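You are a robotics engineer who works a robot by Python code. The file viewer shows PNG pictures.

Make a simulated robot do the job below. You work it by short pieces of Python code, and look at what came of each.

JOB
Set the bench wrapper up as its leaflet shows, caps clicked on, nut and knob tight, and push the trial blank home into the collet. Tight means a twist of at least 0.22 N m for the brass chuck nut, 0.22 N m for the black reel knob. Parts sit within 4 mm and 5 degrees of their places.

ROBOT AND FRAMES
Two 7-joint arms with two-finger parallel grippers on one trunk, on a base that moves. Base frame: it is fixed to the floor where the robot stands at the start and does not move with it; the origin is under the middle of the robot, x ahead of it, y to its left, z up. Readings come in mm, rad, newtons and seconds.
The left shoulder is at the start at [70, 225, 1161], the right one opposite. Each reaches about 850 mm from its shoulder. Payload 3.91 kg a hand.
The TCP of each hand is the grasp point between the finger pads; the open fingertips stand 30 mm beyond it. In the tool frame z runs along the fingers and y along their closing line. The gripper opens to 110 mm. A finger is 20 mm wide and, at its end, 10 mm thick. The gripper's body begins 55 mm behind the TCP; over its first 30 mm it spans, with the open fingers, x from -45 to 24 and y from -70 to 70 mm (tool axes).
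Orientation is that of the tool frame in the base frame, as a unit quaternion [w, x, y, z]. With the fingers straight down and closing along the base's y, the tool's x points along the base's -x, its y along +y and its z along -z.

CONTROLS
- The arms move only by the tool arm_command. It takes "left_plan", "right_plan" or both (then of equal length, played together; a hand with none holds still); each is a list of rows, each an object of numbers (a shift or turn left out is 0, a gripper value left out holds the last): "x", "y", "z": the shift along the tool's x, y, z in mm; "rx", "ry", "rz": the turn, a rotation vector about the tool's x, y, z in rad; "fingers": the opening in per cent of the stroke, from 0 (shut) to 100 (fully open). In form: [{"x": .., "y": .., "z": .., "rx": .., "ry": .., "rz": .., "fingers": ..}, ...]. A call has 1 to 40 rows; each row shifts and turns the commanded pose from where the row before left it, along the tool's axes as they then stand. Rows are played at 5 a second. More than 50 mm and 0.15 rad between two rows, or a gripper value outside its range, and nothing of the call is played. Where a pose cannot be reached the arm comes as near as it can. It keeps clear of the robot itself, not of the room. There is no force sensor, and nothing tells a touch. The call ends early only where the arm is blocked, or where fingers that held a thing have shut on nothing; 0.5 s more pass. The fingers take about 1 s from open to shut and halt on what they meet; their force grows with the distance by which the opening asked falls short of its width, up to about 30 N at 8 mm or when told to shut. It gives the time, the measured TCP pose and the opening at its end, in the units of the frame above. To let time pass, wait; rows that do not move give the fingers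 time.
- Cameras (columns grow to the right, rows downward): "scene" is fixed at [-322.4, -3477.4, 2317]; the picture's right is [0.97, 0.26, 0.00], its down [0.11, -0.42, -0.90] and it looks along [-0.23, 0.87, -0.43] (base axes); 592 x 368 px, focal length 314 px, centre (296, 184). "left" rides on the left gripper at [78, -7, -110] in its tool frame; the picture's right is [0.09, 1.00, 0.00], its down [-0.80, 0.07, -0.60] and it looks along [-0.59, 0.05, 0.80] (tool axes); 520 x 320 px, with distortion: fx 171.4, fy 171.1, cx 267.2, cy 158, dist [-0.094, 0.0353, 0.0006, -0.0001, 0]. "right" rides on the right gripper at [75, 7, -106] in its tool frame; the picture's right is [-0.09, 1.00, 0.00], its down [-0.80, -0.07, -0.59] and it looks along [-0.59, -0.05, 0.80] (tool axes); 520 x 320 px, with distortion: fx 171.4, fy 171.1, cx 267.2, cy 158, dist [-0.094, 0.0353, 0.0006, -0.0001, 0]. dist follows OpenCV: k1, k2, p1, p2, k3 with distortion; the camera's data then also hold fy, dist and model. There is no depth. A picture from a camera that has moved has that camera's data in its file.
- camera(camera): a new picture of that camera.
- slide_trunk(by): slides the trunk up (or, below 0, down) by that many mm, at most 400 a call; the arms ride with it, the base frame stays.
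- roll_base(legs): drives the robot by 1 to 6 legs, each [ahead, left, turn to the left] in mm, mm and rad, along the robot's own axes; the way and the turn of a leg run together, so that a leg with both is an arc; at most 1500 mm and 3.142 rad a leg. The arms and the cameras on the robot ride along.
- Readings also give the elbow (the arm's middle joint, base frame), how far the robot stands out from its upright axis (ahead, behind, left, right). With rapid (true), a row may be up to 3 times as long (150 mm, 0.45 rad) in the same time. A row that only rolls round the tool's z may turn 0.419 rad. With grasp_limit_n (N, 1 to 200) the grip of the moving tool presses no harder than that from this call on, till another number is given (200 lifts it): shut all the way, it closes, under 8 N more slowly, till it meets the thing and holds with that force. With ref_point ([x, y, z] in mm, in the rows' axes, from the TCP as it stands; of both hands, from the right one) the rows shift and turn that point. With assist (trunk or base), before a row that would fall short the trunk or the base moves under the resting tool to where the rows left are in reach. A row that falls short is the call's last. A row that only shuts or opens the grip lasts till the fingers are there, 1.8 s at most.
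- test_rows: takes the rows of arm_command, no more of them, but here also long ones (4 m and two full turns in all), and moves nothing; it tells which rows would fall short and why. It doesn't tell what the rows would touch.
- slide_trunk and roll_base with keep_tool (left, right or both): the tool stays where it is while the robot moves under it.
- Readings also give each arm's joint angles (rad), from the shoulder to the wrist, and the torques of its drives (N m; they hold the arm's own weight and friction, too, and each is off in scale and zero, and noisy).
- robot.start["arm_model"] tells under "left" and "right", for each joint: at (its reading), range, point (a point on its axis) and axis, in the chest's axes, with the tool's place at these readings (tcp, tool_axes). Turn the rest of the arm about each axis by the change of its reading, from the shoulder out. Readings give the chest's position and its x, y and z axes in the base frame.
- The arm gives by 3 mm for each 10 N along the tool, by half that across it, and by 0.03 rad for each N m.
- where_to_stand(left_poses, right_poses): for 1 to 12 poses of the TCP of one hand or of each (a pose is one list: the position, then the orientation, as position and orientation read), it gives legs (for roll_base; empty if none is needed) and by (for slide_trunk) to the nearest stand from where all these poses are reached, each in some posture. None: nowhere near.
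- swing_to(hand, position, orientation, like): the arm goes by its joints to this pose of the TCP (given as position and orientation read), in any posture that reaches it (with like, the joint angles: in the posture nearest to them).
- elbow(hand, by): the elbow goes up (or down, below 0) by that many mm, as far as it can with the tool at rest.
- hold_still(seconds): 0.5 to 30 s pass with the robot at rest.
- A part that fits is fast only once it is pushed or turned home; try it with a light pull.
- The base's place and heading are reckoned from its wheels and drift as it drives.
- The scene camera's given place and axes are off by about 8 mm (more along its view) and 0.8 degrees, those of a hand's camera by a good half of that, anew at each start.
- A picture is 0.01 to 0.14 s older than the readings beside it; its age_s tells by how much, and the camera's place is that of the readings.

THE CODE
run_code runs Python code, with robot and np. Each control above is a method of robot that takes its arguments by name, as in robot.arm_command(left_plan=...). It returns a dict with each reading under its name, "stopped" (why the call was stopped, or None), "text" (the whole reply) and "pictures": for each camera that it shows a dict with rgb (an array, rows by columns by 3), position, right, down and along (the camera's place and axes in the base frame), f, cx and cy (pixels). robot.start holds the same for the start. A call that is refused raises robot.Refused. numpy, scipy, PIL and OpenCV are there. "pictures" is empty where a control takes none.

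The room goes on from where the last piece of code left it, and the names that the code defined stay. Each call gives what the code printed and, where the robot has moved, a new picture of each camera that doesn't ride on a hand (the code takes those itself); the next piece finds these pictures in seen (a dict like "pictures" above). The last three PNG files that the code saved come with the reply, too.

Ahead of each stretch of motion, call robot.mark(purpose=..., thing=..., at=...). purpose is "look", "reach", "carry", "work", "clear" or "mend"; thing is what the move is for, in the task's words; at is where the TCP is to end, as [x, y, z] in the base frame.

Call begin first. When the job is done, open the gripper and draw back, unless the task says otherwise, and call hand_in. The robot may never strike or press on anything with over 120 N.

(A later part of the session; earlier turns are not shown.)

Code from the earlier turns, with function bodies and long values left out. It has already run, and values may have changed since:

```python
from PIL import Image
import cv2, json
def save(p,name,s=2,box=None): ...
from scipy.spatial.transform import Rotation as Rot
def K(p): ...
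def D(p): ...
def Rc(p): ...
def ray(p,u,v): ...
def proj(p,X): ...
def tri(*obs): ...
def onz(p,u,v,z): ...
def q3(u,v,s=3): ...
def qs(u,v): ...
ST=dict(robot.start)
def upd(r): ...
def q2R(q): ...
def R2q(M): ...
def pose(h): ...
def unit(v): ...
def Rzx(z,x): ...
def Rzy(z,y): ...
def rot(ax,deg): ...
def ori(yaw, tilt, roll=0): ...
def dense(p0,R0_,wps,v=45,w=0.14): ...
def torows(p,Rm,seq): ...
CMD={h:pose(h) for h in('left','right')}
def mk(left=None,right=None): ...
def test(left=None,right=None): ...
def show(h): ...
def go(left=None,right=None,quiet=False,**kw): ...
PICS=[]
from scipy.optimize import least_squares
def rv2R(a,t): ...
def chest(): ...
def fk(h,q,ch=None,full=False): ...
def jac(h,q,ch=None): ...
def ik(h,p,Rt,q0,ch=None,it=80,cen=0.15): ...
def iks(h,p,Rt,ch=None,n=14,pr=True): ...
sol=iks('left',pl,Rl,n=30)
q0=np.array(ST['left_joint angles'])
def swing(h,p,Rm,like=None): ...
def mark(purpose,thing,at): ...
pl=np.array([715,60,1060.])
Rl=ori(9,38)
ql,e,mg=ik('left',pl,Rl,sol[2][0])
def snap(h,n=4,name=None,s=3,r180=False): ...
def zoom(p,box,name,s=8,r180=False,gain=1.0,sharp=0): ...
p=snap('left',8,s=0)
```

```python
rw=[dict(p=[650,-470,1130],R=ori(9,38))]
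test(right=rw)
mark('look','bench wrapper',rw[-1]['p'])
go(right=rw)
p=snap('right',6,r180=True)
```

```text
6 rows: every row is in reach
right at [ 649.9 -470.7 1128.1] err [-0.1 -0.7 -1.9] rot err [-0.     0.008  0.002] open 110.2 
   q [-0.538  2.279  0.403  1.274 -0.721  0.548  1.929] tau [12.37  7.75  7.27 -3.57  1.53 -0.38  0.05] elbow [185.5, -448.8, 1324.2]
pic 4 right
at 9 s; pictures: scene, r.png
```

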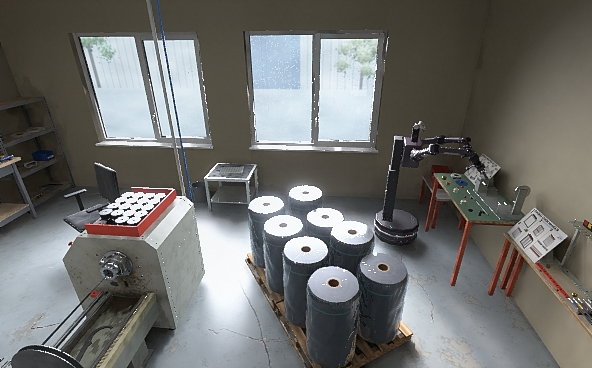

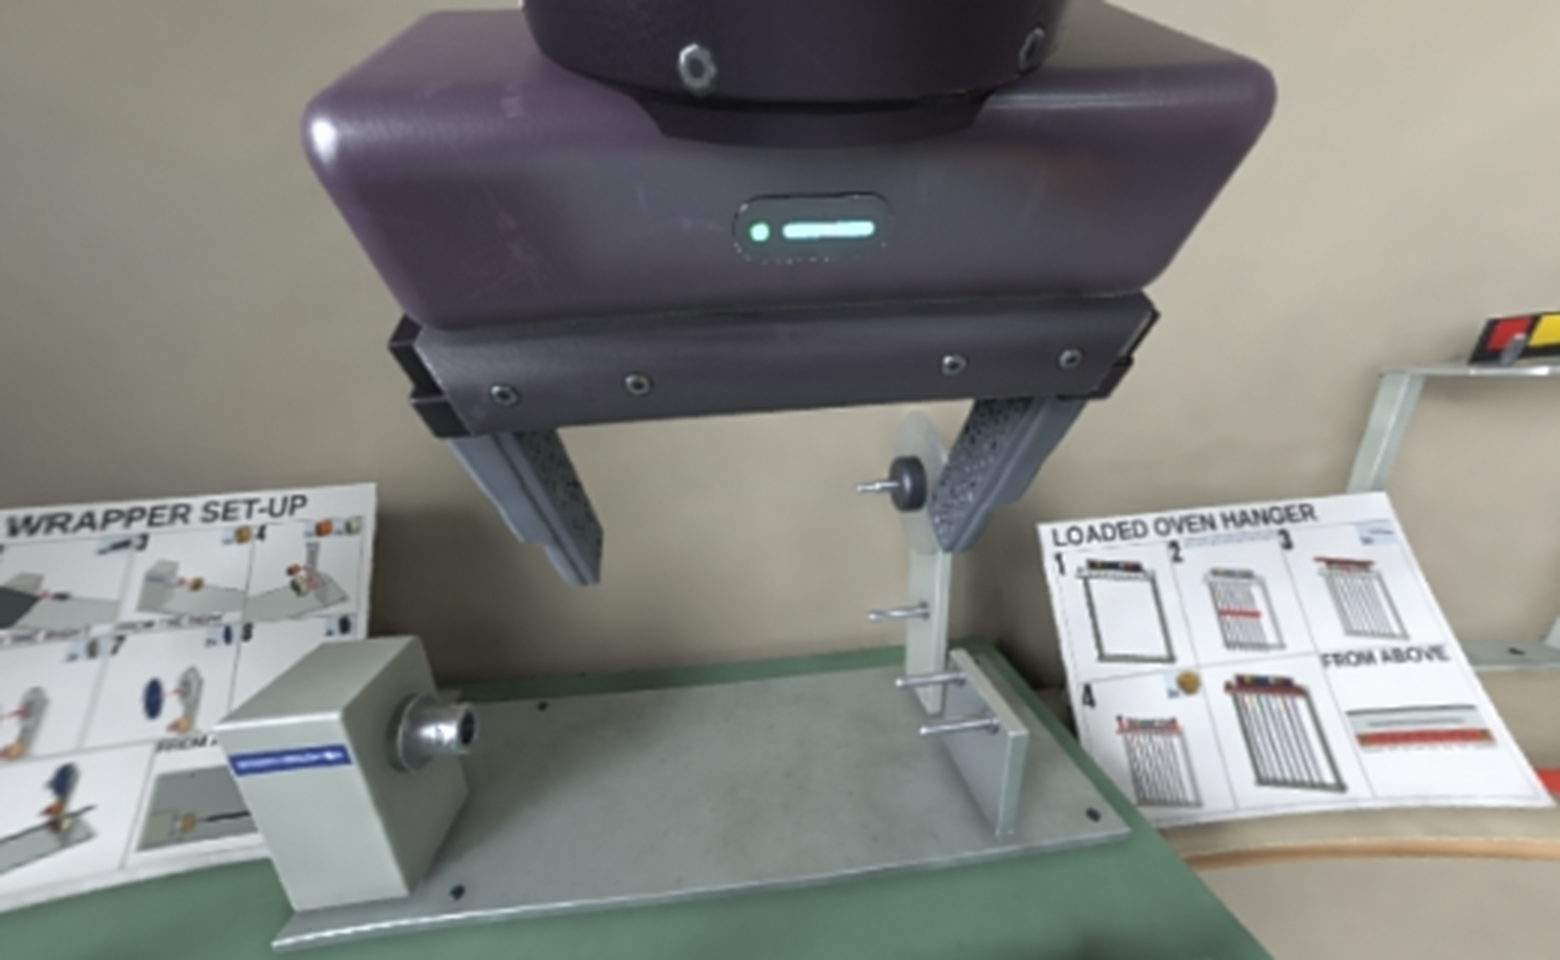

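```python
from PIL import ImageDraw
def zimg(p,box,s=8,gain=1.0,sharp=0.6,ov=None,gamma=1.0):
    if isinstance(p,int):p=PICS[p]
    box=[int(b) for b in box]
    src=np.array(Image.fromarray(p['rgb']).crop(box)).astype(np.float32)
    a=cv2.resize(src,None,fx=s,fy=s,interpolation=cv2.INTER_CUBIC)
    if sharp: a=a+sharp*(a-cv2.GaussianBlur(a,(0,0),s*1.0))
    a=255*(np.clip(a*gain,0,255)/255)**gamma
    im=Image.fromarray(a.astype(np.uint8));d=ImageDraw.Draw(im)
    st=10 if s<14 else 5
    for u in range(-(-box[0]//st)*st,box[2],st):
        x=(u-box[0]+.5)*s;d.line([x,0,x,8],fill='yellow');d.text((x+2,8),str(u),fill='yellow')
    for v in range(-(-box[1]//st)*st,box[3],st):
        y=(v-box[1]+.5)*s;d.line([0,y,8,y],fill='yellow');d.text((10,y-5),str(v),fill='yellow')
    for uv,c in (ov or []):
        xy=(np.atleast_2d(uv)-box[:2]+.5)*s-.5
        if len(xy)==1:
            x,y=xy[0];d.line([x-6,y,x+6,y],fill=c);d.line([x,y-6,x,y+6],fill=c)
        else: d.line([tuple(t) for t in xy],fill=c)
    return im
def Z(name,*a,**k): zimg(*a,**k).save(name)
Z('a.png',4,(130,20,250,190),8);Z('b.png',4,(320,0,460,125),10);Z('c.png',0,(70,100,270,220),7)
```

```text
at 9 s; pictures: a.png, b.png, c.png
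```

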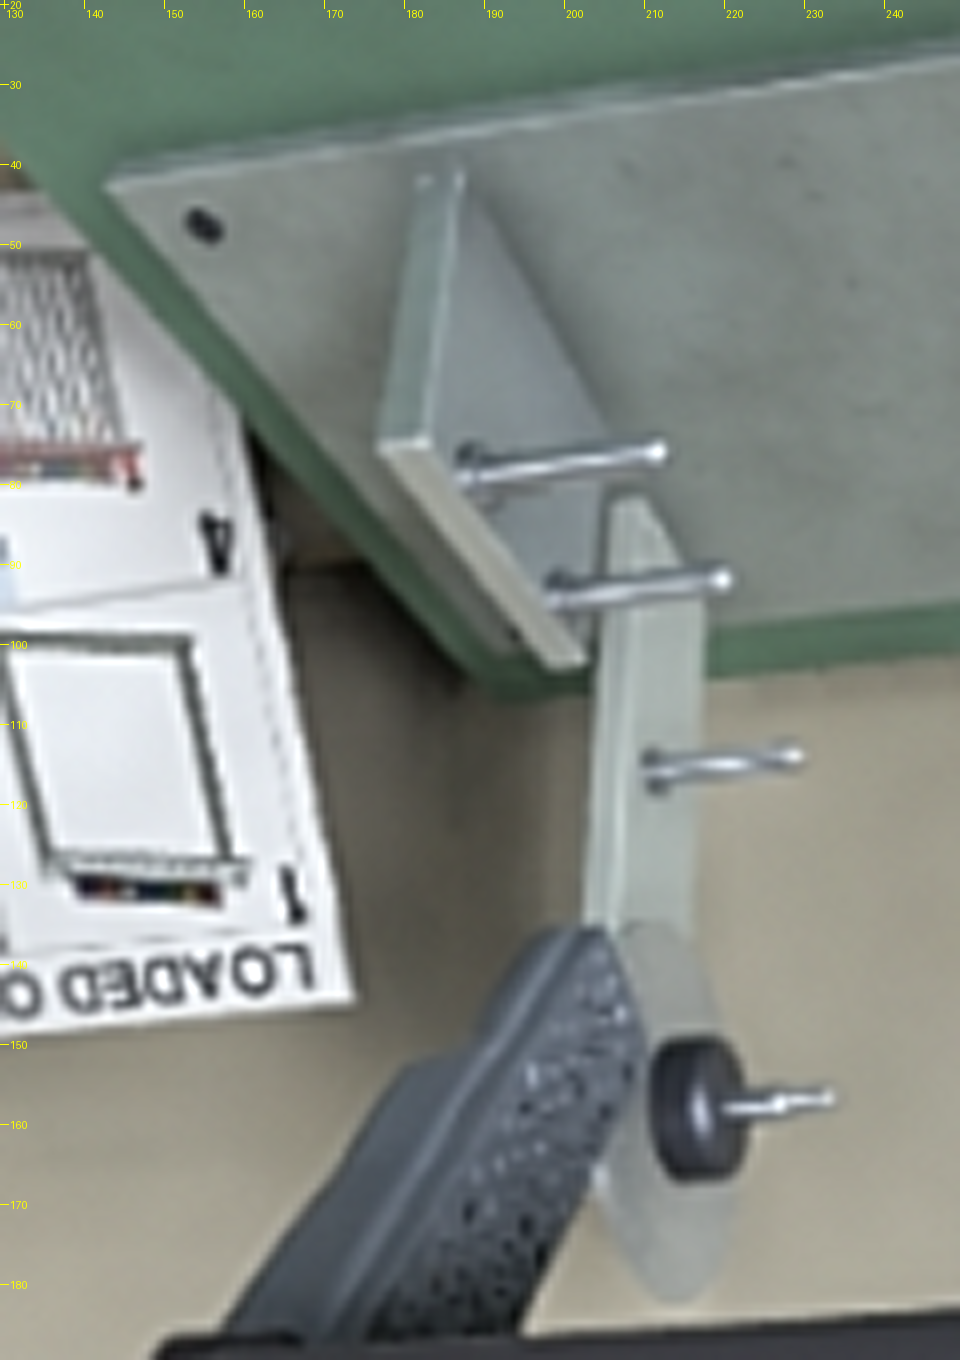

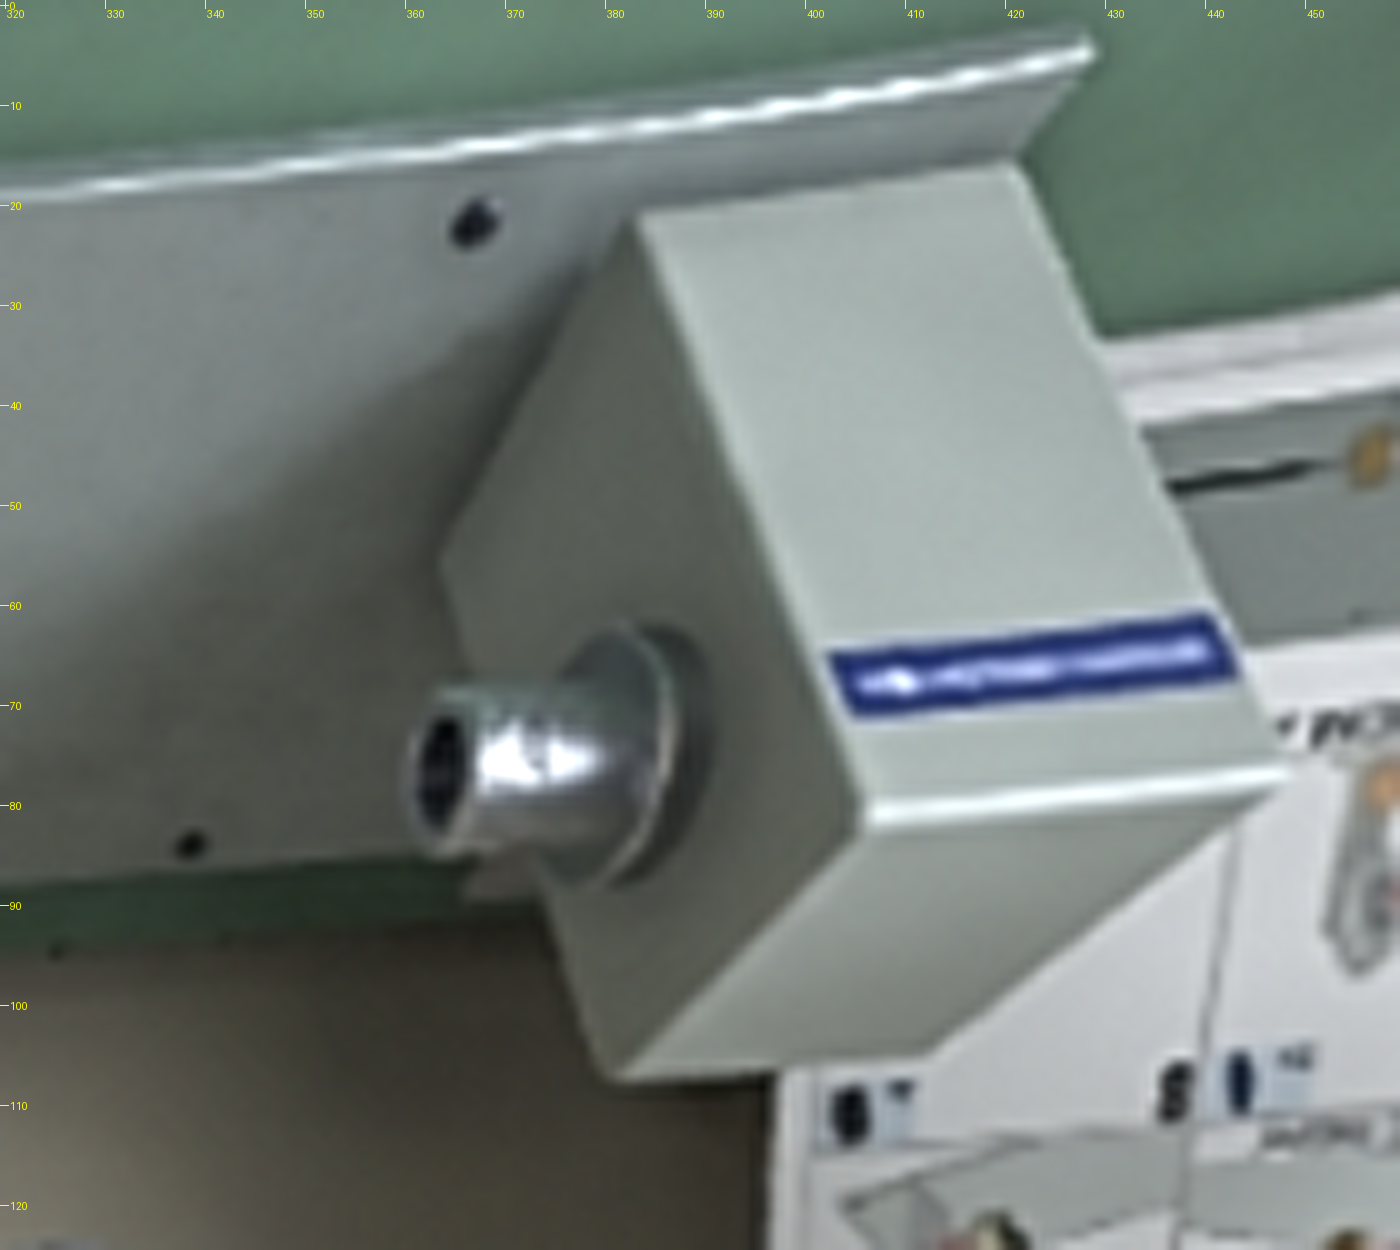

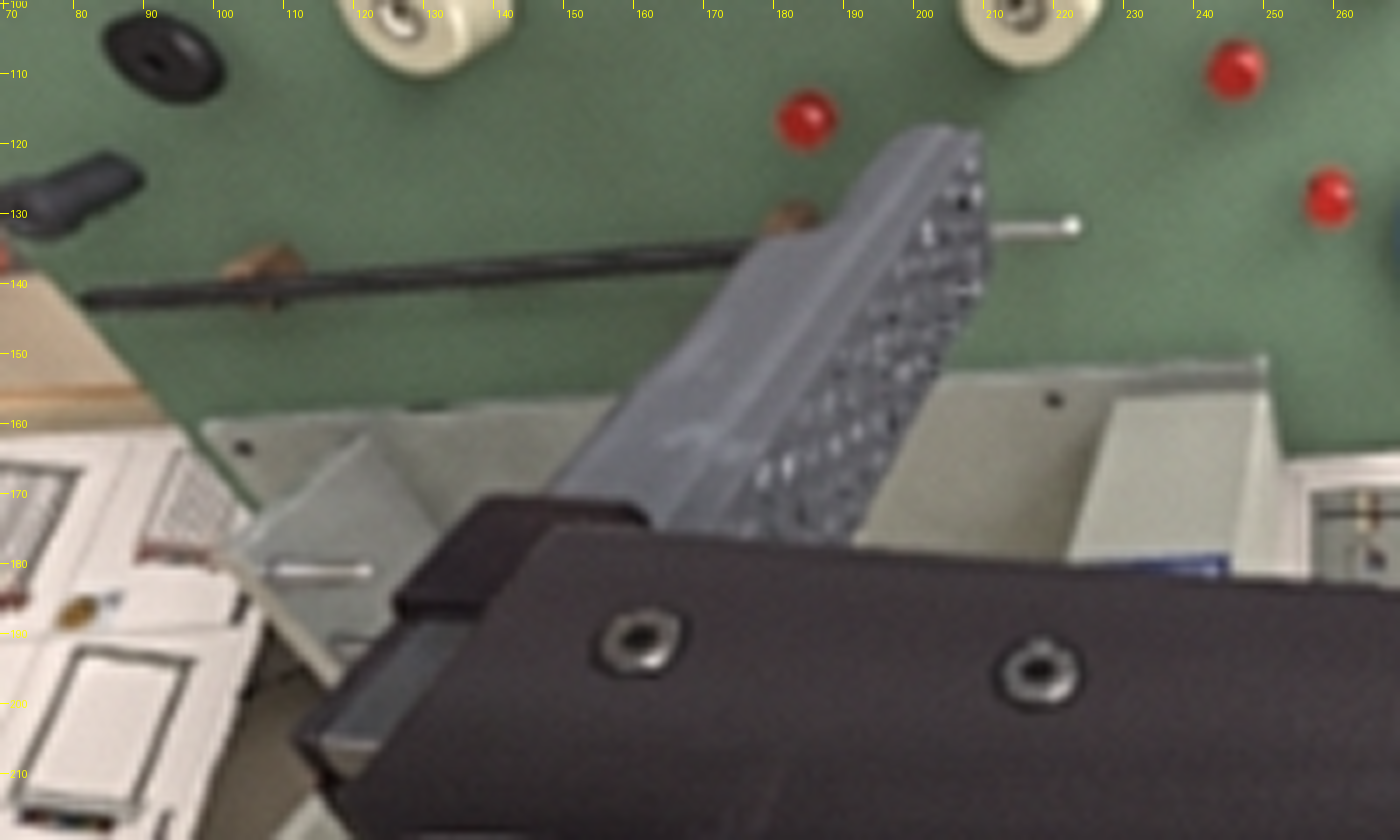

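```python
for i,p in enumerate(PICS):
    print(i,p['hand'],p['tR'].T@(p['position']-p['tp']),Rot.from_matrix(p['tR'].T@Rc(p)).as_rotvec()*1000)
print(ST['robot x, y, heading'],ST['chest position'],ST['right_orientation'])
Z('a.png',1,(160,90,400,200),6);Z('b.png',1,(360,30,520,260),6);Z('c.png',0,(235,45,405,195),8)
```

```text
0 left [  78.7     -7.217 -108.286] [-515.853 -467.127 1429.732]
1 right [  74.2      7.21  -105.086] [-480.899 -526.871 1597.03 ]
2 left [  76.593   -6.885 -109.599] [-515.501 -467.736 1431.11 ]
3 left [  76.593   -6.885 -109.599] [-515.501 -467.736 1431.11 ]
4 right [  74.819    7.943 -104.97 ] [-480.886 -528.44  1596.96 ]
[-2.2, 1.2, -0.0] [6.4, -1.8, 1160.6] [0.321, -0.075, 0.944, 0.026]
at 9 s; pictures: a.png, b.png, c.png
```

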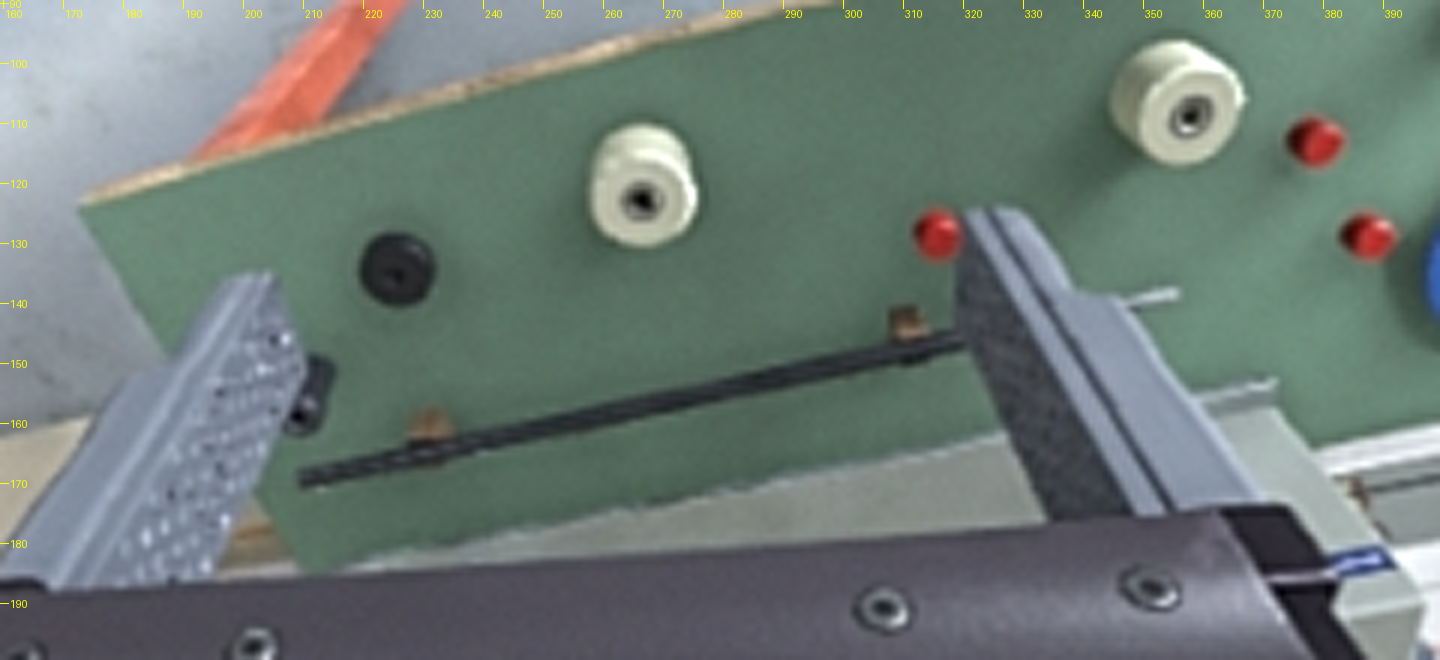

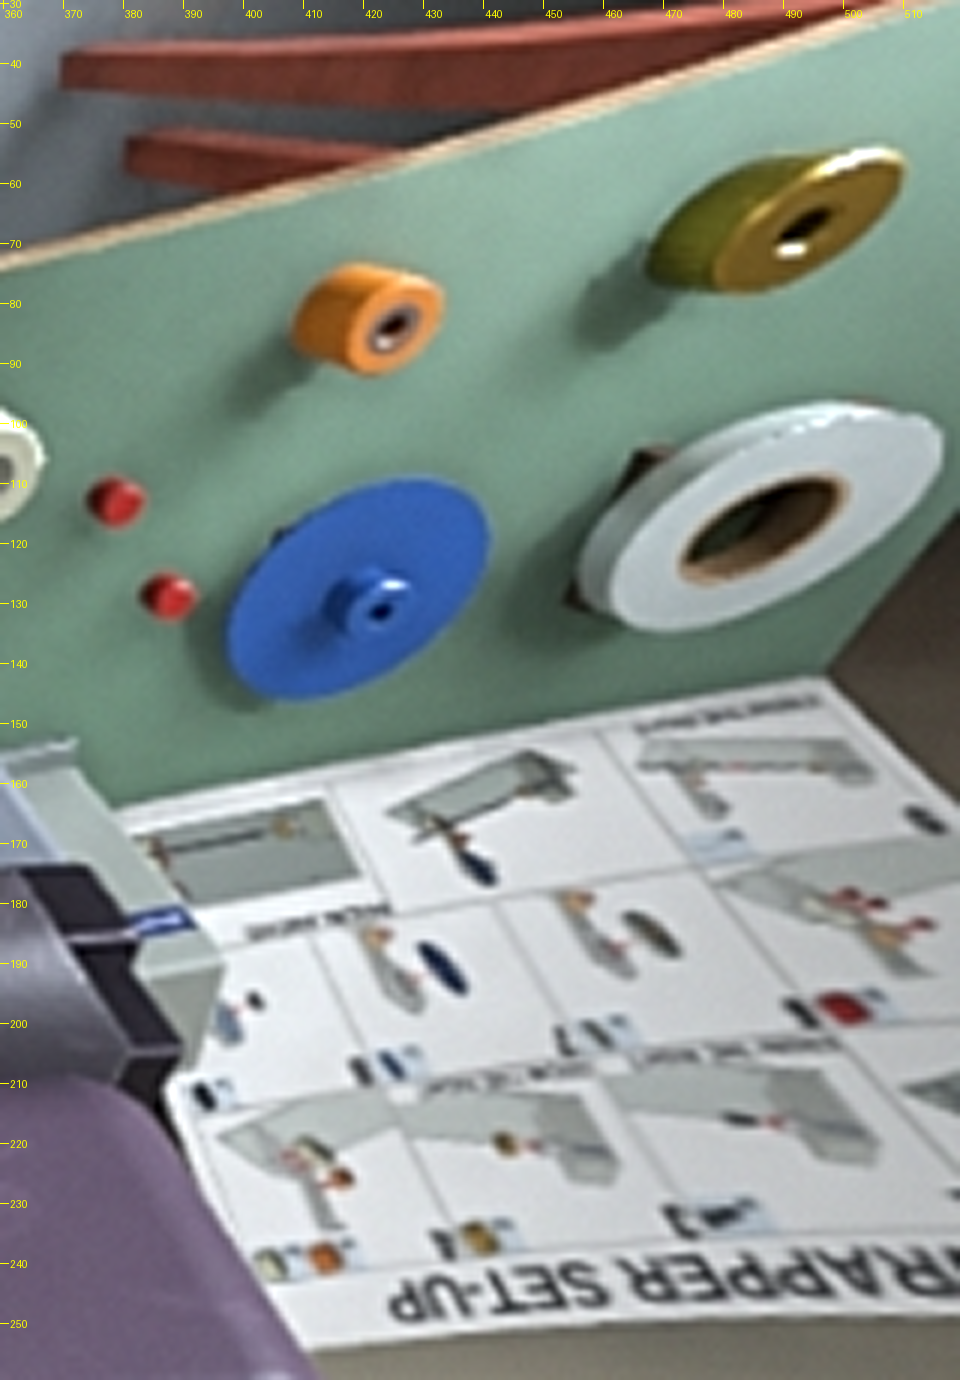

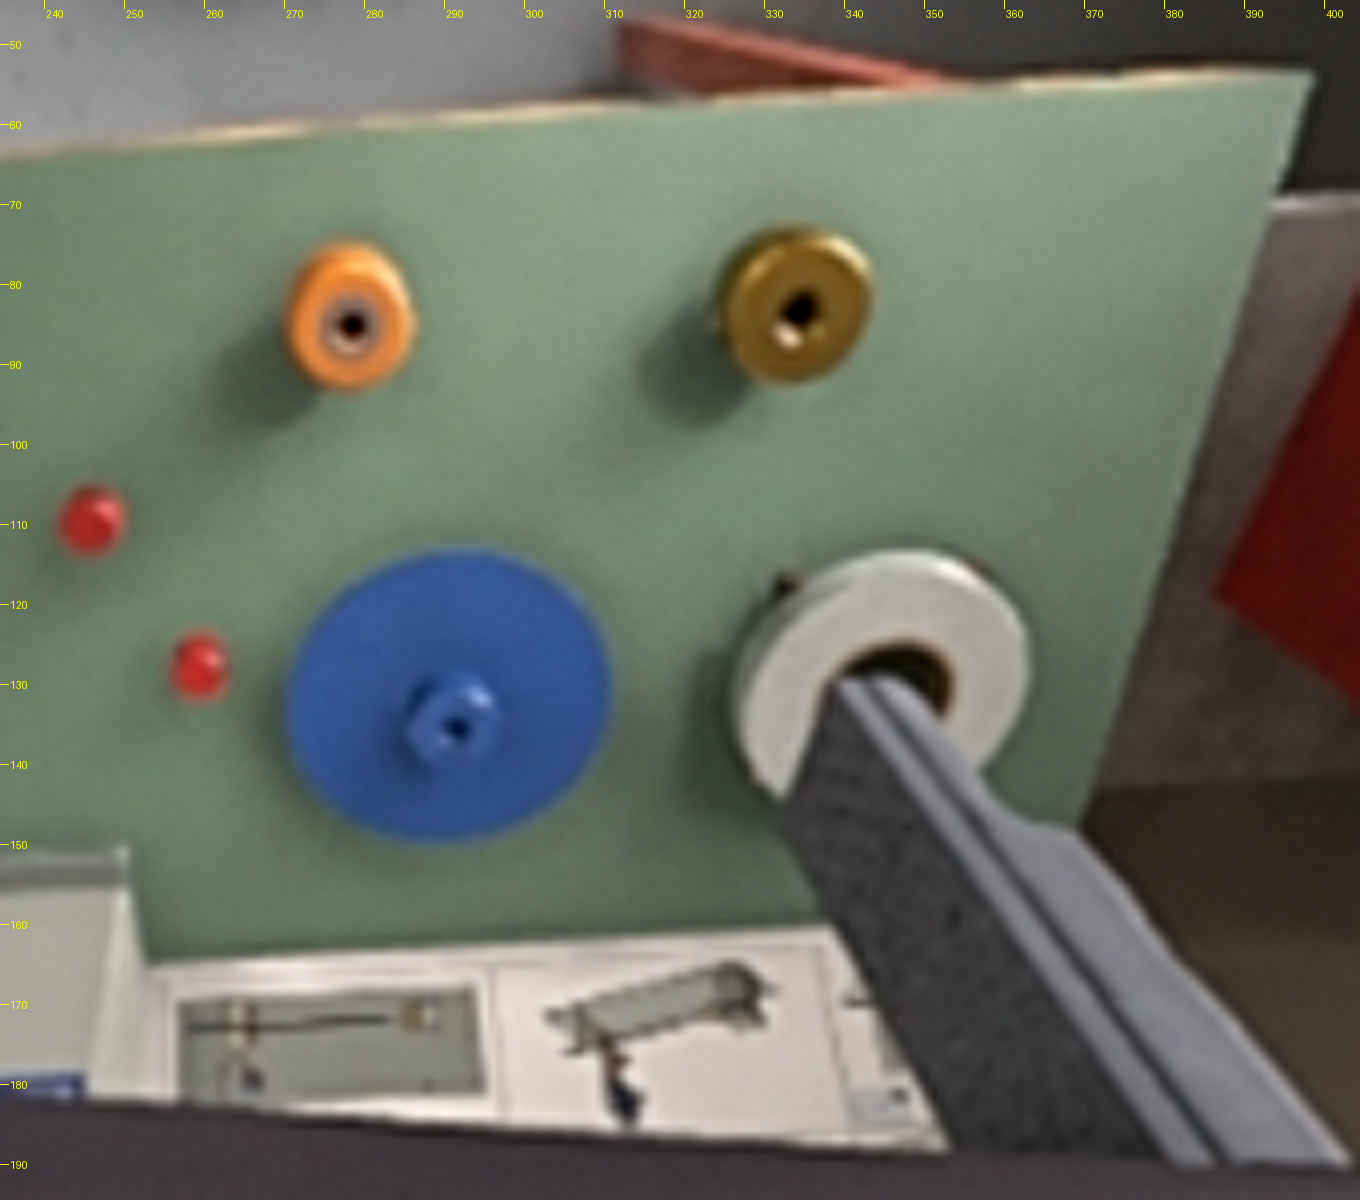

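```python
OBS={}
def add(pic,box,s,**kw):
    for k,(x,y) in kw.items(): OBS.setdefault(k,{})[pic]=(box[0]+(x+.5)/s-.5,box[1]+(y+.5)/s-.5)
add(4,(130,20),8,scrFR=(204,226),cornFR=(104,185),pin1=(660,452),pin2=(724,579),pin3=(797,756),stud=(830,1098),scrBR=(515,634),hookTL=(356,1002),tailTF=(405,443),tailfoot=(440,180))
add(4,(320,0),10,scrFL=(474,224),cornFL=(1092,50),scrBL=(191,844),hs_bR=(637,213),hs_bL=(1020,160),hs_tR=(866,818),hs_tL=(1288,772),lab_bL=(1213,610),lab_tL=(1243,680),spin=(441,771),hs_tRB=(610,1078),hs_tLB=(928,1055),lf_nut=(1370,457),lf_8=(1176,1093),lf_knob=(851,1115),lf_blue=(1240,1080))
add(0,(70,100),7,scrFR=(244,448),cornFR=(205,422),pin1=(366,570),scrFL=(1053,400),cornFL=(1264,362),hs_bR=(1115,399),hs_bL=(1266,390),lab_bL=(1229,554),cap1=(807,119),cap2=(1235,69),cap3=(1330,198),knob=(155,60),rodtip=(1075,225),rodend=(82,301),tailTF=(235,553),tailfoot=(358,437))
add(1,(160,90),6,w1=(642,200),w2=(1190,116),cap1=(938,235),cap2=(1316,142),cap3=(1368,236),knob=(396,273),rodtip=(1176,293),rodend=(299,480),tabR=(77,207),cornFL=(1275,384),hs_bL=(1273,407),collet=(299,415))
add(1,(360,30),6,orange=(393,325),brass=(803,231),blue=(380,610),lf_nut=(284,826),lf_8=(361,1071),lf_knob=(205,1096),lf_blue=(393,1064),lf_cap=(844,1008),lf_nut3=(482,1238),lf_knob8=(254,1001),lf_bl=(822,676),hs_tL=(224,963),lab_bL=(187,905),lab_tL=(197,926),lf_n3b=(505,1143),lf_b7=(443,968),lf_pl=(363,877))
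add(0,(235,45),8,orange=(352,324),brass=(799,317),blue=(457,728),lf_nut=(414,1015),tabL=(1314,73),lf_pl=(486,1092))
add(0,(0,0),3,w1=(381,306),w2=(648,302),tabR=(57,248))
def add180(pic,box,s,**kw):
    W=(box[2]-box[0])*s;H=(box[3]-box[1])*s
    add(pic,box,s,**{k:(W-1-x,H-1-y) for k,(x,y) in kw.items()})
add180(3,(150,0,305,175),8,lf_nut=(507,1352),lf_8=(647,541),lf_knob=(1074,570),lf_blue=(563,539),lf_nut3=(578,105),lf_knob8=(836,804),lf_n3b=(405,289),lf_b7=(295,768),lf_pl=(358,1107))
add180(3,(270,0,450,175),8,lf_cap=(726,450))
add180(3,(0,0,520,320),3,hs_tL=(1437,946),hs_tLB=(1163,697),hs_tRB=(1345,708))
CAL={'left':np.zeros(6),'right':np.zeros(6)};DP={};PT={}
def cam(i,cal=None,dp=None):
    p=PICS[i];c=CAL[p['hand']] if cal is None else cal;dp=DP.get(i,np.zeros(6)) if dp is None else dp
    R_=Rc(p);U,_,Vt=np.linalg.svd(R_);R_=U@Vt
    pos=p['position']+R_@c[:3]+dp[:3];R_=Rot.from_rotvec(dp[3:]/1000).as_matrix()@R_@Rot.from_rotvec(c[3:]/1000).as_matrix()
    o=dict(p);o.update(position=pos,right=R_[:,0],down=R_[:,1],along=R_[:,2]);return o
def pj(p,X):
    c=(np.atleast_2d(X)-p['position'])@Rc(p);x=c[:,0]/c[:,2];y=c[:,1]/c[:,2];k1,k2,p1,p2,_=D(p);r2=x*x+y*y;g=1+k1*r2+k2*r2*r2
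    return np.c_[p['f']*(x*g+2*p1*x*y+p2*(r2+2*x*x))+p['cx'],p.get('fy',p['f'])*(y*g+p1*(r2+2*y*y)+2*p2*x*y)+p['cy']]
def ba0():
    names=[k for k in OBS if len(OBS[k])>1];pics=sorted({i for k in names for i in OBS[k]})
    X0=np.array([tri(*[(cam(i),*uv) for i,uv in OBS[k].items()])[0] for k in names])
    def res(x,det=False):
        cal={'left':x[:6],'right':x[6:12]};dps=x[12:12+6*len(pics)].reshape(-1,6);X=x[12+6*len(pics):].reshape(-1,3);P=dict(zip(names,X))
        r=[x[:12]/np.array([4,4,4,8,8,8]*2),(dps/np.array([.5,.5,.5,1,1,1])).ravel()]
        for j,i in enumerate(pics):
            c=cam(i,cal[PICS[i]['hand']],dps[j]);ks=[k for k in names if i in OBS[k]]
            e=pj(c,np.array([P[k] for k in ks]))-np.array([OBS[k][i] for k in ks]);r.append(e.ravel()/0.3)
            if det: print(i,'rms %.2f'%np.sqrt((e**2).mean()),{k:v.round(1).tolist() for k,v in zip(ks,e) if abs(v).max()>.6})
        r.append([(P[a][2]-P[b][2])/.3 for a,b in(('w1','w2'),('cap1','cap2'),('cap2','cap3'),('scrFR','scrFL'),('cornFR','cornFL'),('hs_tL','hs_tLB'),('hs_bL','cornFL'))])
        return np.concatenate(r)
    s=least_squares(res,np.r_[np.zeros(12+6*len(pics)),X0.ravel()],loss='soft_l1',f_scale=2);x=s.x;res(x,True)
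    CAL['left']=x[:6];CAL['right']=x[6:12];print(CAL);print(np.sqrt(np.diag(np.linalg.inv(s.jac.T@s.jac)))[:12])
    for j,i in enumerate(pics):DP[i]=x[12+6*j:18+6*j]
    print(DP)
    for k,X in zip(names,x[12+6*len(pics):].reshape(-1,3)):PT[k]=X;print(k,X.round(1))
ba0()
```

```text
0 rms 0.16 {'cornFR': [-0.4, 0.7]}
1 rms 0.22 {'hs_tL': [0.6, -0.9], 'lab_bL': [-0.9, -0.0]}
3 rms 0.06 {}
4 rms 0.18 {'hs_tLB': [-0.2, -0.7]}
{'left': array([-2.906,  0.547,  5.762, -0.081, -5.461, -3.122]), 'right': array([  2.077,  -2.124, -15.634,   5.768,  -1.962,   9.716])}
[3.495 2.434 1.984 4.121 2.534 3.098 3.611 2.663 2.294 4.734 2.937 2.869]
{0: array([ 0.012,  0.019,  0.02 , -0.059, -0.228, -0.239]), 1: array([ 0.002, -0.106,  0.06 , -0.404, -0.245,  0.213]), 3: array([ 0.086, -0.044, -0.033, -0.199,  0.189,  0.16 ]), 4: array([-0.1  ,  0.132, -0.047,  0.525,  0.416,  0.013])}
scrFR [ 810.6 -690.7  808.1]
cornFR [ 799.5 -711.2  805.7]
pin1 [ 803.8 -556.3  898.4]
tailTF [ 799.4 -620.4  897.9]
tailfoot [ 795.4 -619.   809.4]
scrFL [ 736.6 -227.1  808. ]
cornFL [ 704.7 -120.1  805.7]
hs_bR [ 731.4 -194.2  809.8]
hs_bL [ 721.5 -116.3  805.8]
hs_tL [ 721.3 -119.3  964.2]
lab_bL [ 718.9 -122.6  929.4]
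lab_tL [ 718.6 -123.9  945.4]
hs_tRB [ 817.4 -180.4  965.6]
hs_tLB [ 805.  -106.9  964.4]
lf_nut [766.1  16.2 828.2]
lf_8 [839.7   7.4 953.2]
lf_knob [852.9 -76.5 952.5]
lf_blue [836.7  23.7 952.4]
cap1 [ 591.  -328.5  804.2]
cap2 [ 554.  -136.4  804.2]
cap3 [611.5 -91.7 804.3]
knob [ 579.5 -613.1  814.5]
rodtip [ 624.3 -204.7  825.7]
rodend [ 700.6 -698.2  830.4]
w1 [ 544.3 -480.5  830.5]
w2 [ 524.2 -219.2  830.5]
tabR [ 532.3 -781.5  794.7]
orange [468.8 -49.5 829.8]
brass [452.1  99.7 825.2]
blue [616.6  10.5 828.3]
lf_cap [805.8 225.4 952.3]
lf_nut3 [ 879.4   30.4 1029.6]
lf_knob8 [823.8 -33.5 911.8]
lf_n3b [855.6  60.8 992.9]
lf_b7 [806.2  68.4 912.5]
lf_pl [779.7  47.9 861.8]
at 9 s; pictures: none, as the robot has not moved
```

```python
def mosaic(name,ims,cols=2):
    w=max(i.width for i in ims);h=max(i.height for i in ims);rows=-(-len(ims)//cols)
    M=Image.new('RGB',(w*cols,h*rows))
    for k,i in enumerate(ims):M.paste(i,((k%cols)*w,(k//cols)*h))
    M.save(name)
mosaic('a.png',[zimg(3,(180,110,220,150),16,gain=1.5),zimg(3,(325,120,365,160),16,gain=1.5),zimg(4,(180,125,220,165),16),zimg(4,(310,115,350,155),16)])
mosaic('b.png',[zimg(0,(180,110,220,150),16,gain=1.2),zimg(0,(325,120,365,160),16,gain=1.2),zimg(1,(180,125,220,165),16),zimg(1,(310,115,350,155),16)])
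SB={0:[(151,181),(208,186),(344,194),(393,196)],1:[(153,190),(192,188),(297,181),(341,178)]}
mosaic('c.png',[zimg(i,(u,v,u+20,v+20),16,gain=1.3) for i,j in((3,0),(4,1)) for u,v in SB[j]],4)
```

```text
at 9 s; pictures: a.png, b.png, c.png
```

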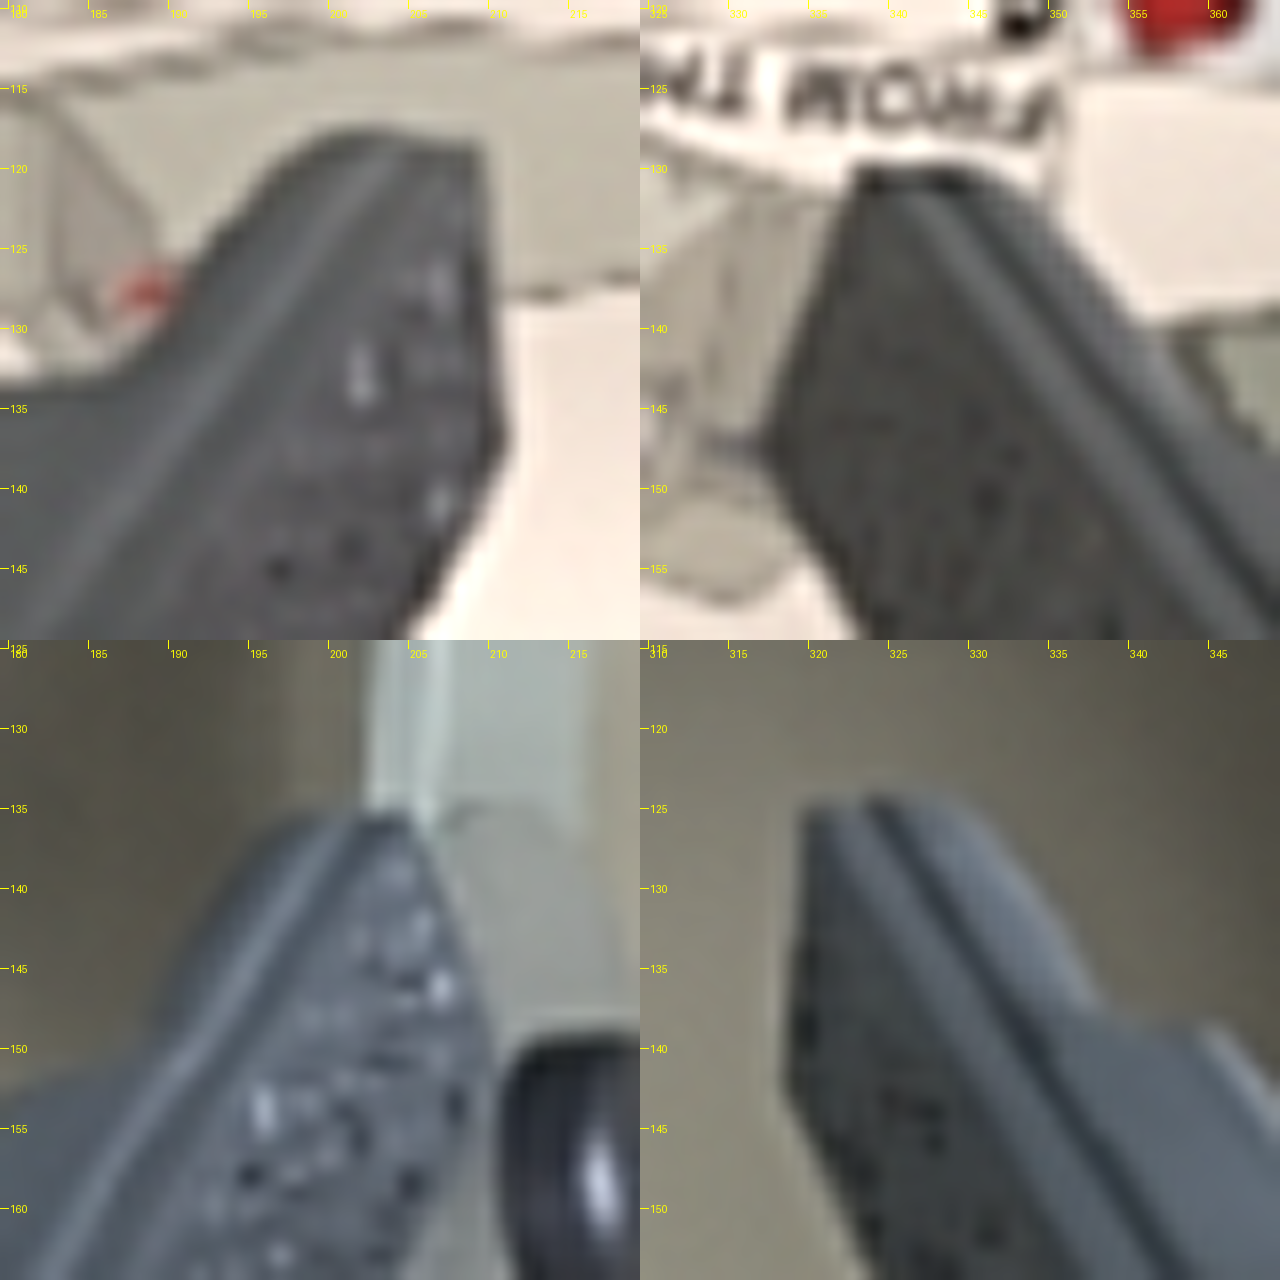

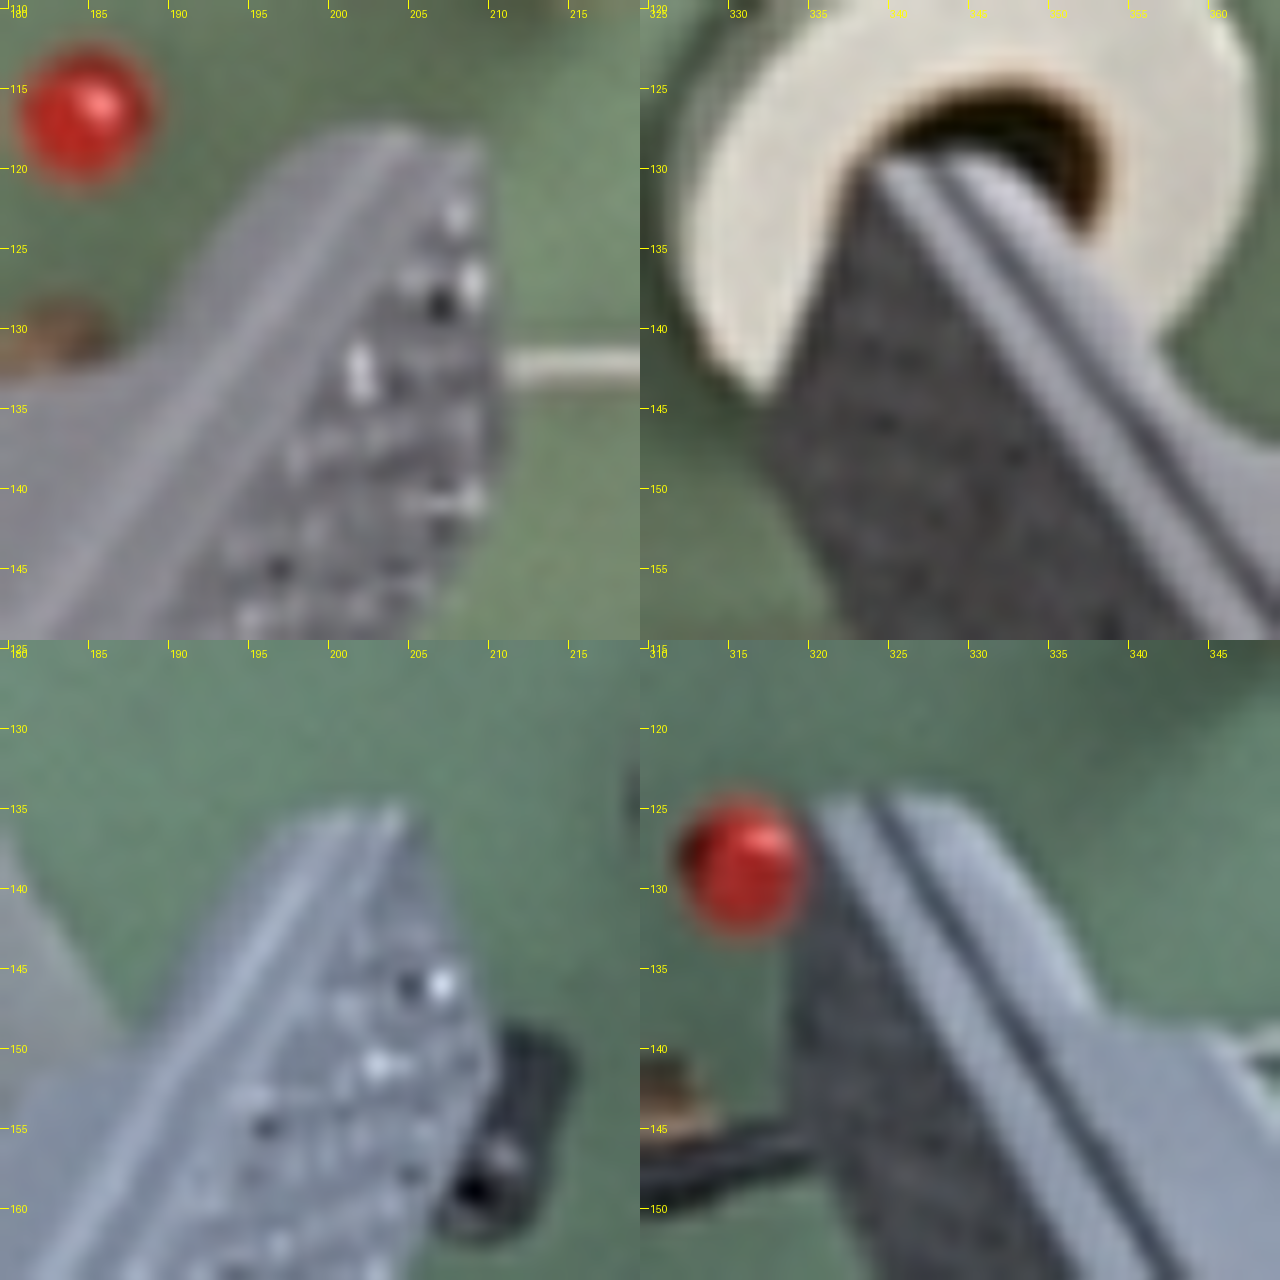

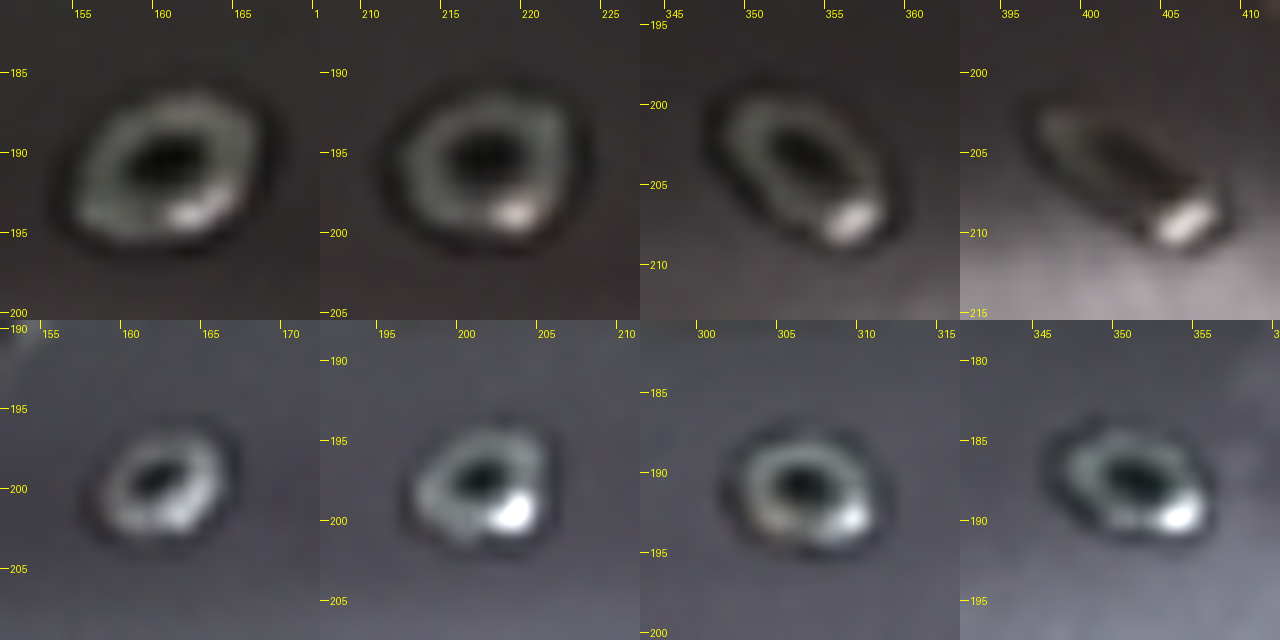

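```python
def zz(box,s,x,y): return (box[0]+(x+.5)/s-.5,box[1]+(y+.5)/s-.5)
GR={'left':[zz((180,110),16,484,145),zz((180,110),16,511,442),zz((325,120),16,852-640,161),zz((325,120),16,758-640,452)]+[zz(b,16,*xy) for b,xy in zip(SB[0],[(166,164),(168,160),(162,162),(168,166)])],
    'right':[zz((180,125),16,412,810-640),zz((180,125),16,497,1065-640),zz((310,115),16,802-640,805-640),zz((310,115),16,783-640,1092-640)]+[zz(b,16,*xy) for b,xy in zip(SB[1],[(160,161),(161,161),(163,164),(171,158)])]}
def ortho(M): U,_,Vt=np.linalg.svd(M);return U@Vt
NOM={}
def nomfit():
    for h,t0 in(('left',[78,-7,-110]),('right',[75,7,-106])):
        ps=[p for p in PICS if p['hand']==h]
        t=np.mean([p['tR'].T@(p['position']-p['tp']) for p in ps]+[np.array(t0,float)]*6,0)
        NOM[h]=(t,ortho(np.mean([p['tR'].T@Rc(p) for p in ps],0)))
nomfit()
def E(v): return Rot.from_rotvec(np.array(v)/1000).as_matrix()
def mount(h,cal=None):
    c=CAL[h] if cal is None else cal;t,R_=NOM[h];return t+R_@c[:3],R_@E(c[3:])
WC=0.5
def tpose(i,dp=None):
    p=PICS[i];t,R_=NOM[p['hand']];dp=DP.get(i,np.zeros(6)) if dp is None else dp
    Rt=ortho(Rc(p))@R_.T;tp=(1-WC)*p['tp']+WC*(p['position']-Rt@t)
    return tp+dp[:3],E(dp[3:])@Rt
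def camat(h,tp,Rt,cal=None,p=None):
    t,R_=mount(h,cal);o=dict(p or PICS[0]);Rw=Rt@R_;o.update(position=tp+Rt@t,right=Rw[:,0],down=Rw[:,1],along=Rw[:,2]);return o
def cam(i,cal=None,dp=None): return camat(PICS[i]['hand'],*tpose(i,dp),cal,PICS[i])
def grip_pts(g): return np.array([[g[0],-g[1],g[2]],[-g[0],-g[1],g[2]],[g[0],g[1],g[2]],[-g[0],g[1],g[2]],[g[3],-g[4],g[6]],[g[3],-g[5],g[6]],[g[3],g[5],g[6]],[g[3],g[4],g[6]]])
G0=np.array([10,55,30,20,45,25,-55.]);GS=np.array([.7,.2,.4,10,10,10,10]);GP=G0.copy()
SAMEZ=[('w1','w2'),('cap1','cap2'),('cap2','cap3'),('scrFR','scrFL'),('cornFR','cornFL'),('hs_tL','hs_tLB')]
def ba(pr=True):
    global GP
    names=[k for k in OBS if len(OBS[k])>1];pics=sorted({i for k in names for i in OBS[k]})
    X0=np.array([tri(*[(cam(i),*uv) for i,uv in OBS[k].items()])[0] for k in names]);n0=19;n1=n0+6*len(pics)
    def res(x,det=False):
        cal={'left':x[:6],'right':x[6:12]};dps=x[n0:n1].reshape(-1,6);P=dict(zip(names,x[n1:].reshape(-1,3)))
        r=[x[:12]/np.array([4,4,10,8,8,8]*2),(x[12:19]-G0)/GS,(dps/np.array([.5,.5,.5,1.5,1.5,1.5])).ravel()]
        for h in cal:
            e=pj(camat(h,np.zeros(3),np.eye(3),cal[h]),grip_pts(x[12:19]))-GR[h];r.append(e.ravel()/.3)
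            if det:print(h,'grip',e.round(1).tolist())
        for j,i in enumerate(pics):
            c=cam(i,cal[PICS[i]['hand']],dps[j]);ks=[k for k in names if i in OBS[k]]
            e=pj(c,np.array([P[k] for k in ks]))-np.array([OBS[k][i] for k in ks]);r.append(e.ravel()/0.3)
            if det: print(i,'rms %.2f'%np.sqrt((e**2).mean()),dps[j].round(1),{k:v.round(1).tolist() for k,v in zip(ks,e) if abs(v).max()>.6})
        r.append([(P[a][2]-P[b][2])/.3 for a,b in SAMEZ])
        return np.concatenate(r)
    s=least_squares(res,np.r_[CAL['left'],CAL['right'],GP,np.zeros(6*len(pics)),X0.ravel()],loss='soft_l1',f_scale=2);x=s.x;res(x,True)
    CAL['left']=x[:6];CAL['right']=x[6:12];GP=x[12:19];print(CAL,GP);print(np.sqrt(np.diag(np.linalg.inv(s.jac.T@s.jac)))[:12])
    for j,i in enumerate(pics):DP[i]=x[n0+6*j:n0+6+6*j]
    for k,X in zip(names,x[n1:].reshape(-1,3)):
        PT[k]=X
        if pr:print(k,X.round(1))
ba()
print(mount('left'),mount('right'))
d=PT['cornFL']-PT['cornFR'];print(np.degrees(np.arctan2(-d[0],d[1])),np.linalg.norm(d));d=PT['scrFL']-PT['scrFR'];print(np.degrees(np.arctan2(-d[0],d[1])),np.linalg.norm(d))
```

```text
left grip [[-0.2, -0.1], [0.2, 0.8], [0.4, 0.0], [-0.2, -0.2], [-0.1, 0.2], [0.1, 0.0], [0.1, -0.1], [-0.2, -0.2]]
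right grip [[0.2, -0.0], [0.3, -0.1], [0.2, 0.2], [-0.1, -0.6], [-0.1, -0.0], [-0.1, -0.0], [-0.1, 0.2], [-0.0, 0.0]]
0 rms 0.13 [-0.1  0.2  0.1  1.1 -0.5 -1.8] {}
1 rms 0.23 [ 0.4 -0.2  0.1 -1.7 -1.3 -0.6] {'hs_tL': [0.7, -0.7], 'lab_bL': [-1.0, 0.0]}
3 rms 0.06 [-0.3 -0.   0.1 -0.3  0.7  0.2] {}
4 rms 0.17 [ 0.   0.  -0.3 -0.3  0.8  0.1] {'hs_tLB': [-0.2, -0.8]}
{'left': array([-5.172,  0.873,  9.648, -3.219, -6.002, -7.609]), 'right': array([  4.605,  -0.773, -13.602,   1.665,  -3.257,   7.512])} [  9.403  55.062  29.874  23.243  45.461  24.916 -62.477]
[0.253 0.539 0.658 2.851 1.563 1.158 0.28  0.586 0.711 2.862 1.596 1.174]
scrFR [ 813.7 -689.5  811.3]
cornFR [ 804.  -711.3  807.1]
pin1 [ 806.3 -555.1  901.2]
tailTF [ 802.5 -619.4  900.3]
tailfoot [ 798.6 -618.1  812.2]
scrFL [ 738.8 -227.8  811.3]
cornFL [ 707.8 -120.7  807.2]
hs_bR [ 733.5 -195.3  813.3]
hs_bL [ 722.7 -119.5  811.4]
hs_tL [ 723.7 -119.3  966. ]
lab_bL [ 720.6 -124.1  931.9]
lab_tL [ 720.4 -124.9  947.5]
hs_tRB [ 819.4 -180.2  967.6]
hs_tLB [ 806.8 -107.2  966.2]
lf_nut [768.4  14.  831. ]
lf_8 [841.    5.9 955.1]
lf_knob [854.3 -77.3 954.5]
lf_blue [838.   22.  954.2]
cap1 [ 594.4 -328.8  807.2]
cap2 [ 557.2 -138.3  807.2]
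cap3 [614.3 -93.9 807.2]
knob [ 583.8 -612.2  816.9]
rodtip [ 627.1 -205.8  828.7]
rodend [ 705.  -697.3  832.8]
w1 [ 548.2 -479.8  833.2]
w2 [ 527.7 -220.3  833.2]
tabR [ 537.6 -781.3  796.1]
orange [472.5 -52.2 832. ]
brass [455.9  95.9 826.7]
blue [619.2   7.6 830.7]
lf_cap [804.6 219.  955. ]
lf_nut3 [ 879.6   29.  1030.8]
lf_knob8 [825.5 -34.8 914. ]
lf_n3b [855.9  58.8 994.4]
lf_b7 [807.5  66.  914.6]
lf_pl [781.9  45.6 864.1]
(array([  70.913,  -11.566, -102.456]), array([[ 0.09 , -0.799, -0.594],
       [ 0.996,  0.075,  0.049],
       [ 0.006, -0.596,  0.803]])) (array([  83.146,   12.516, -116.225]), array([[-0.097, -0.801, -0.591],
       [ 0.995, -0.078, -0.057],
       [-0.001, -0.593,  0.805]]))
9.250146069052436 598.3426186182553
9.209826850728884 467.71534694176904
at 9 s; pictures: none, as the robot has not moved
```

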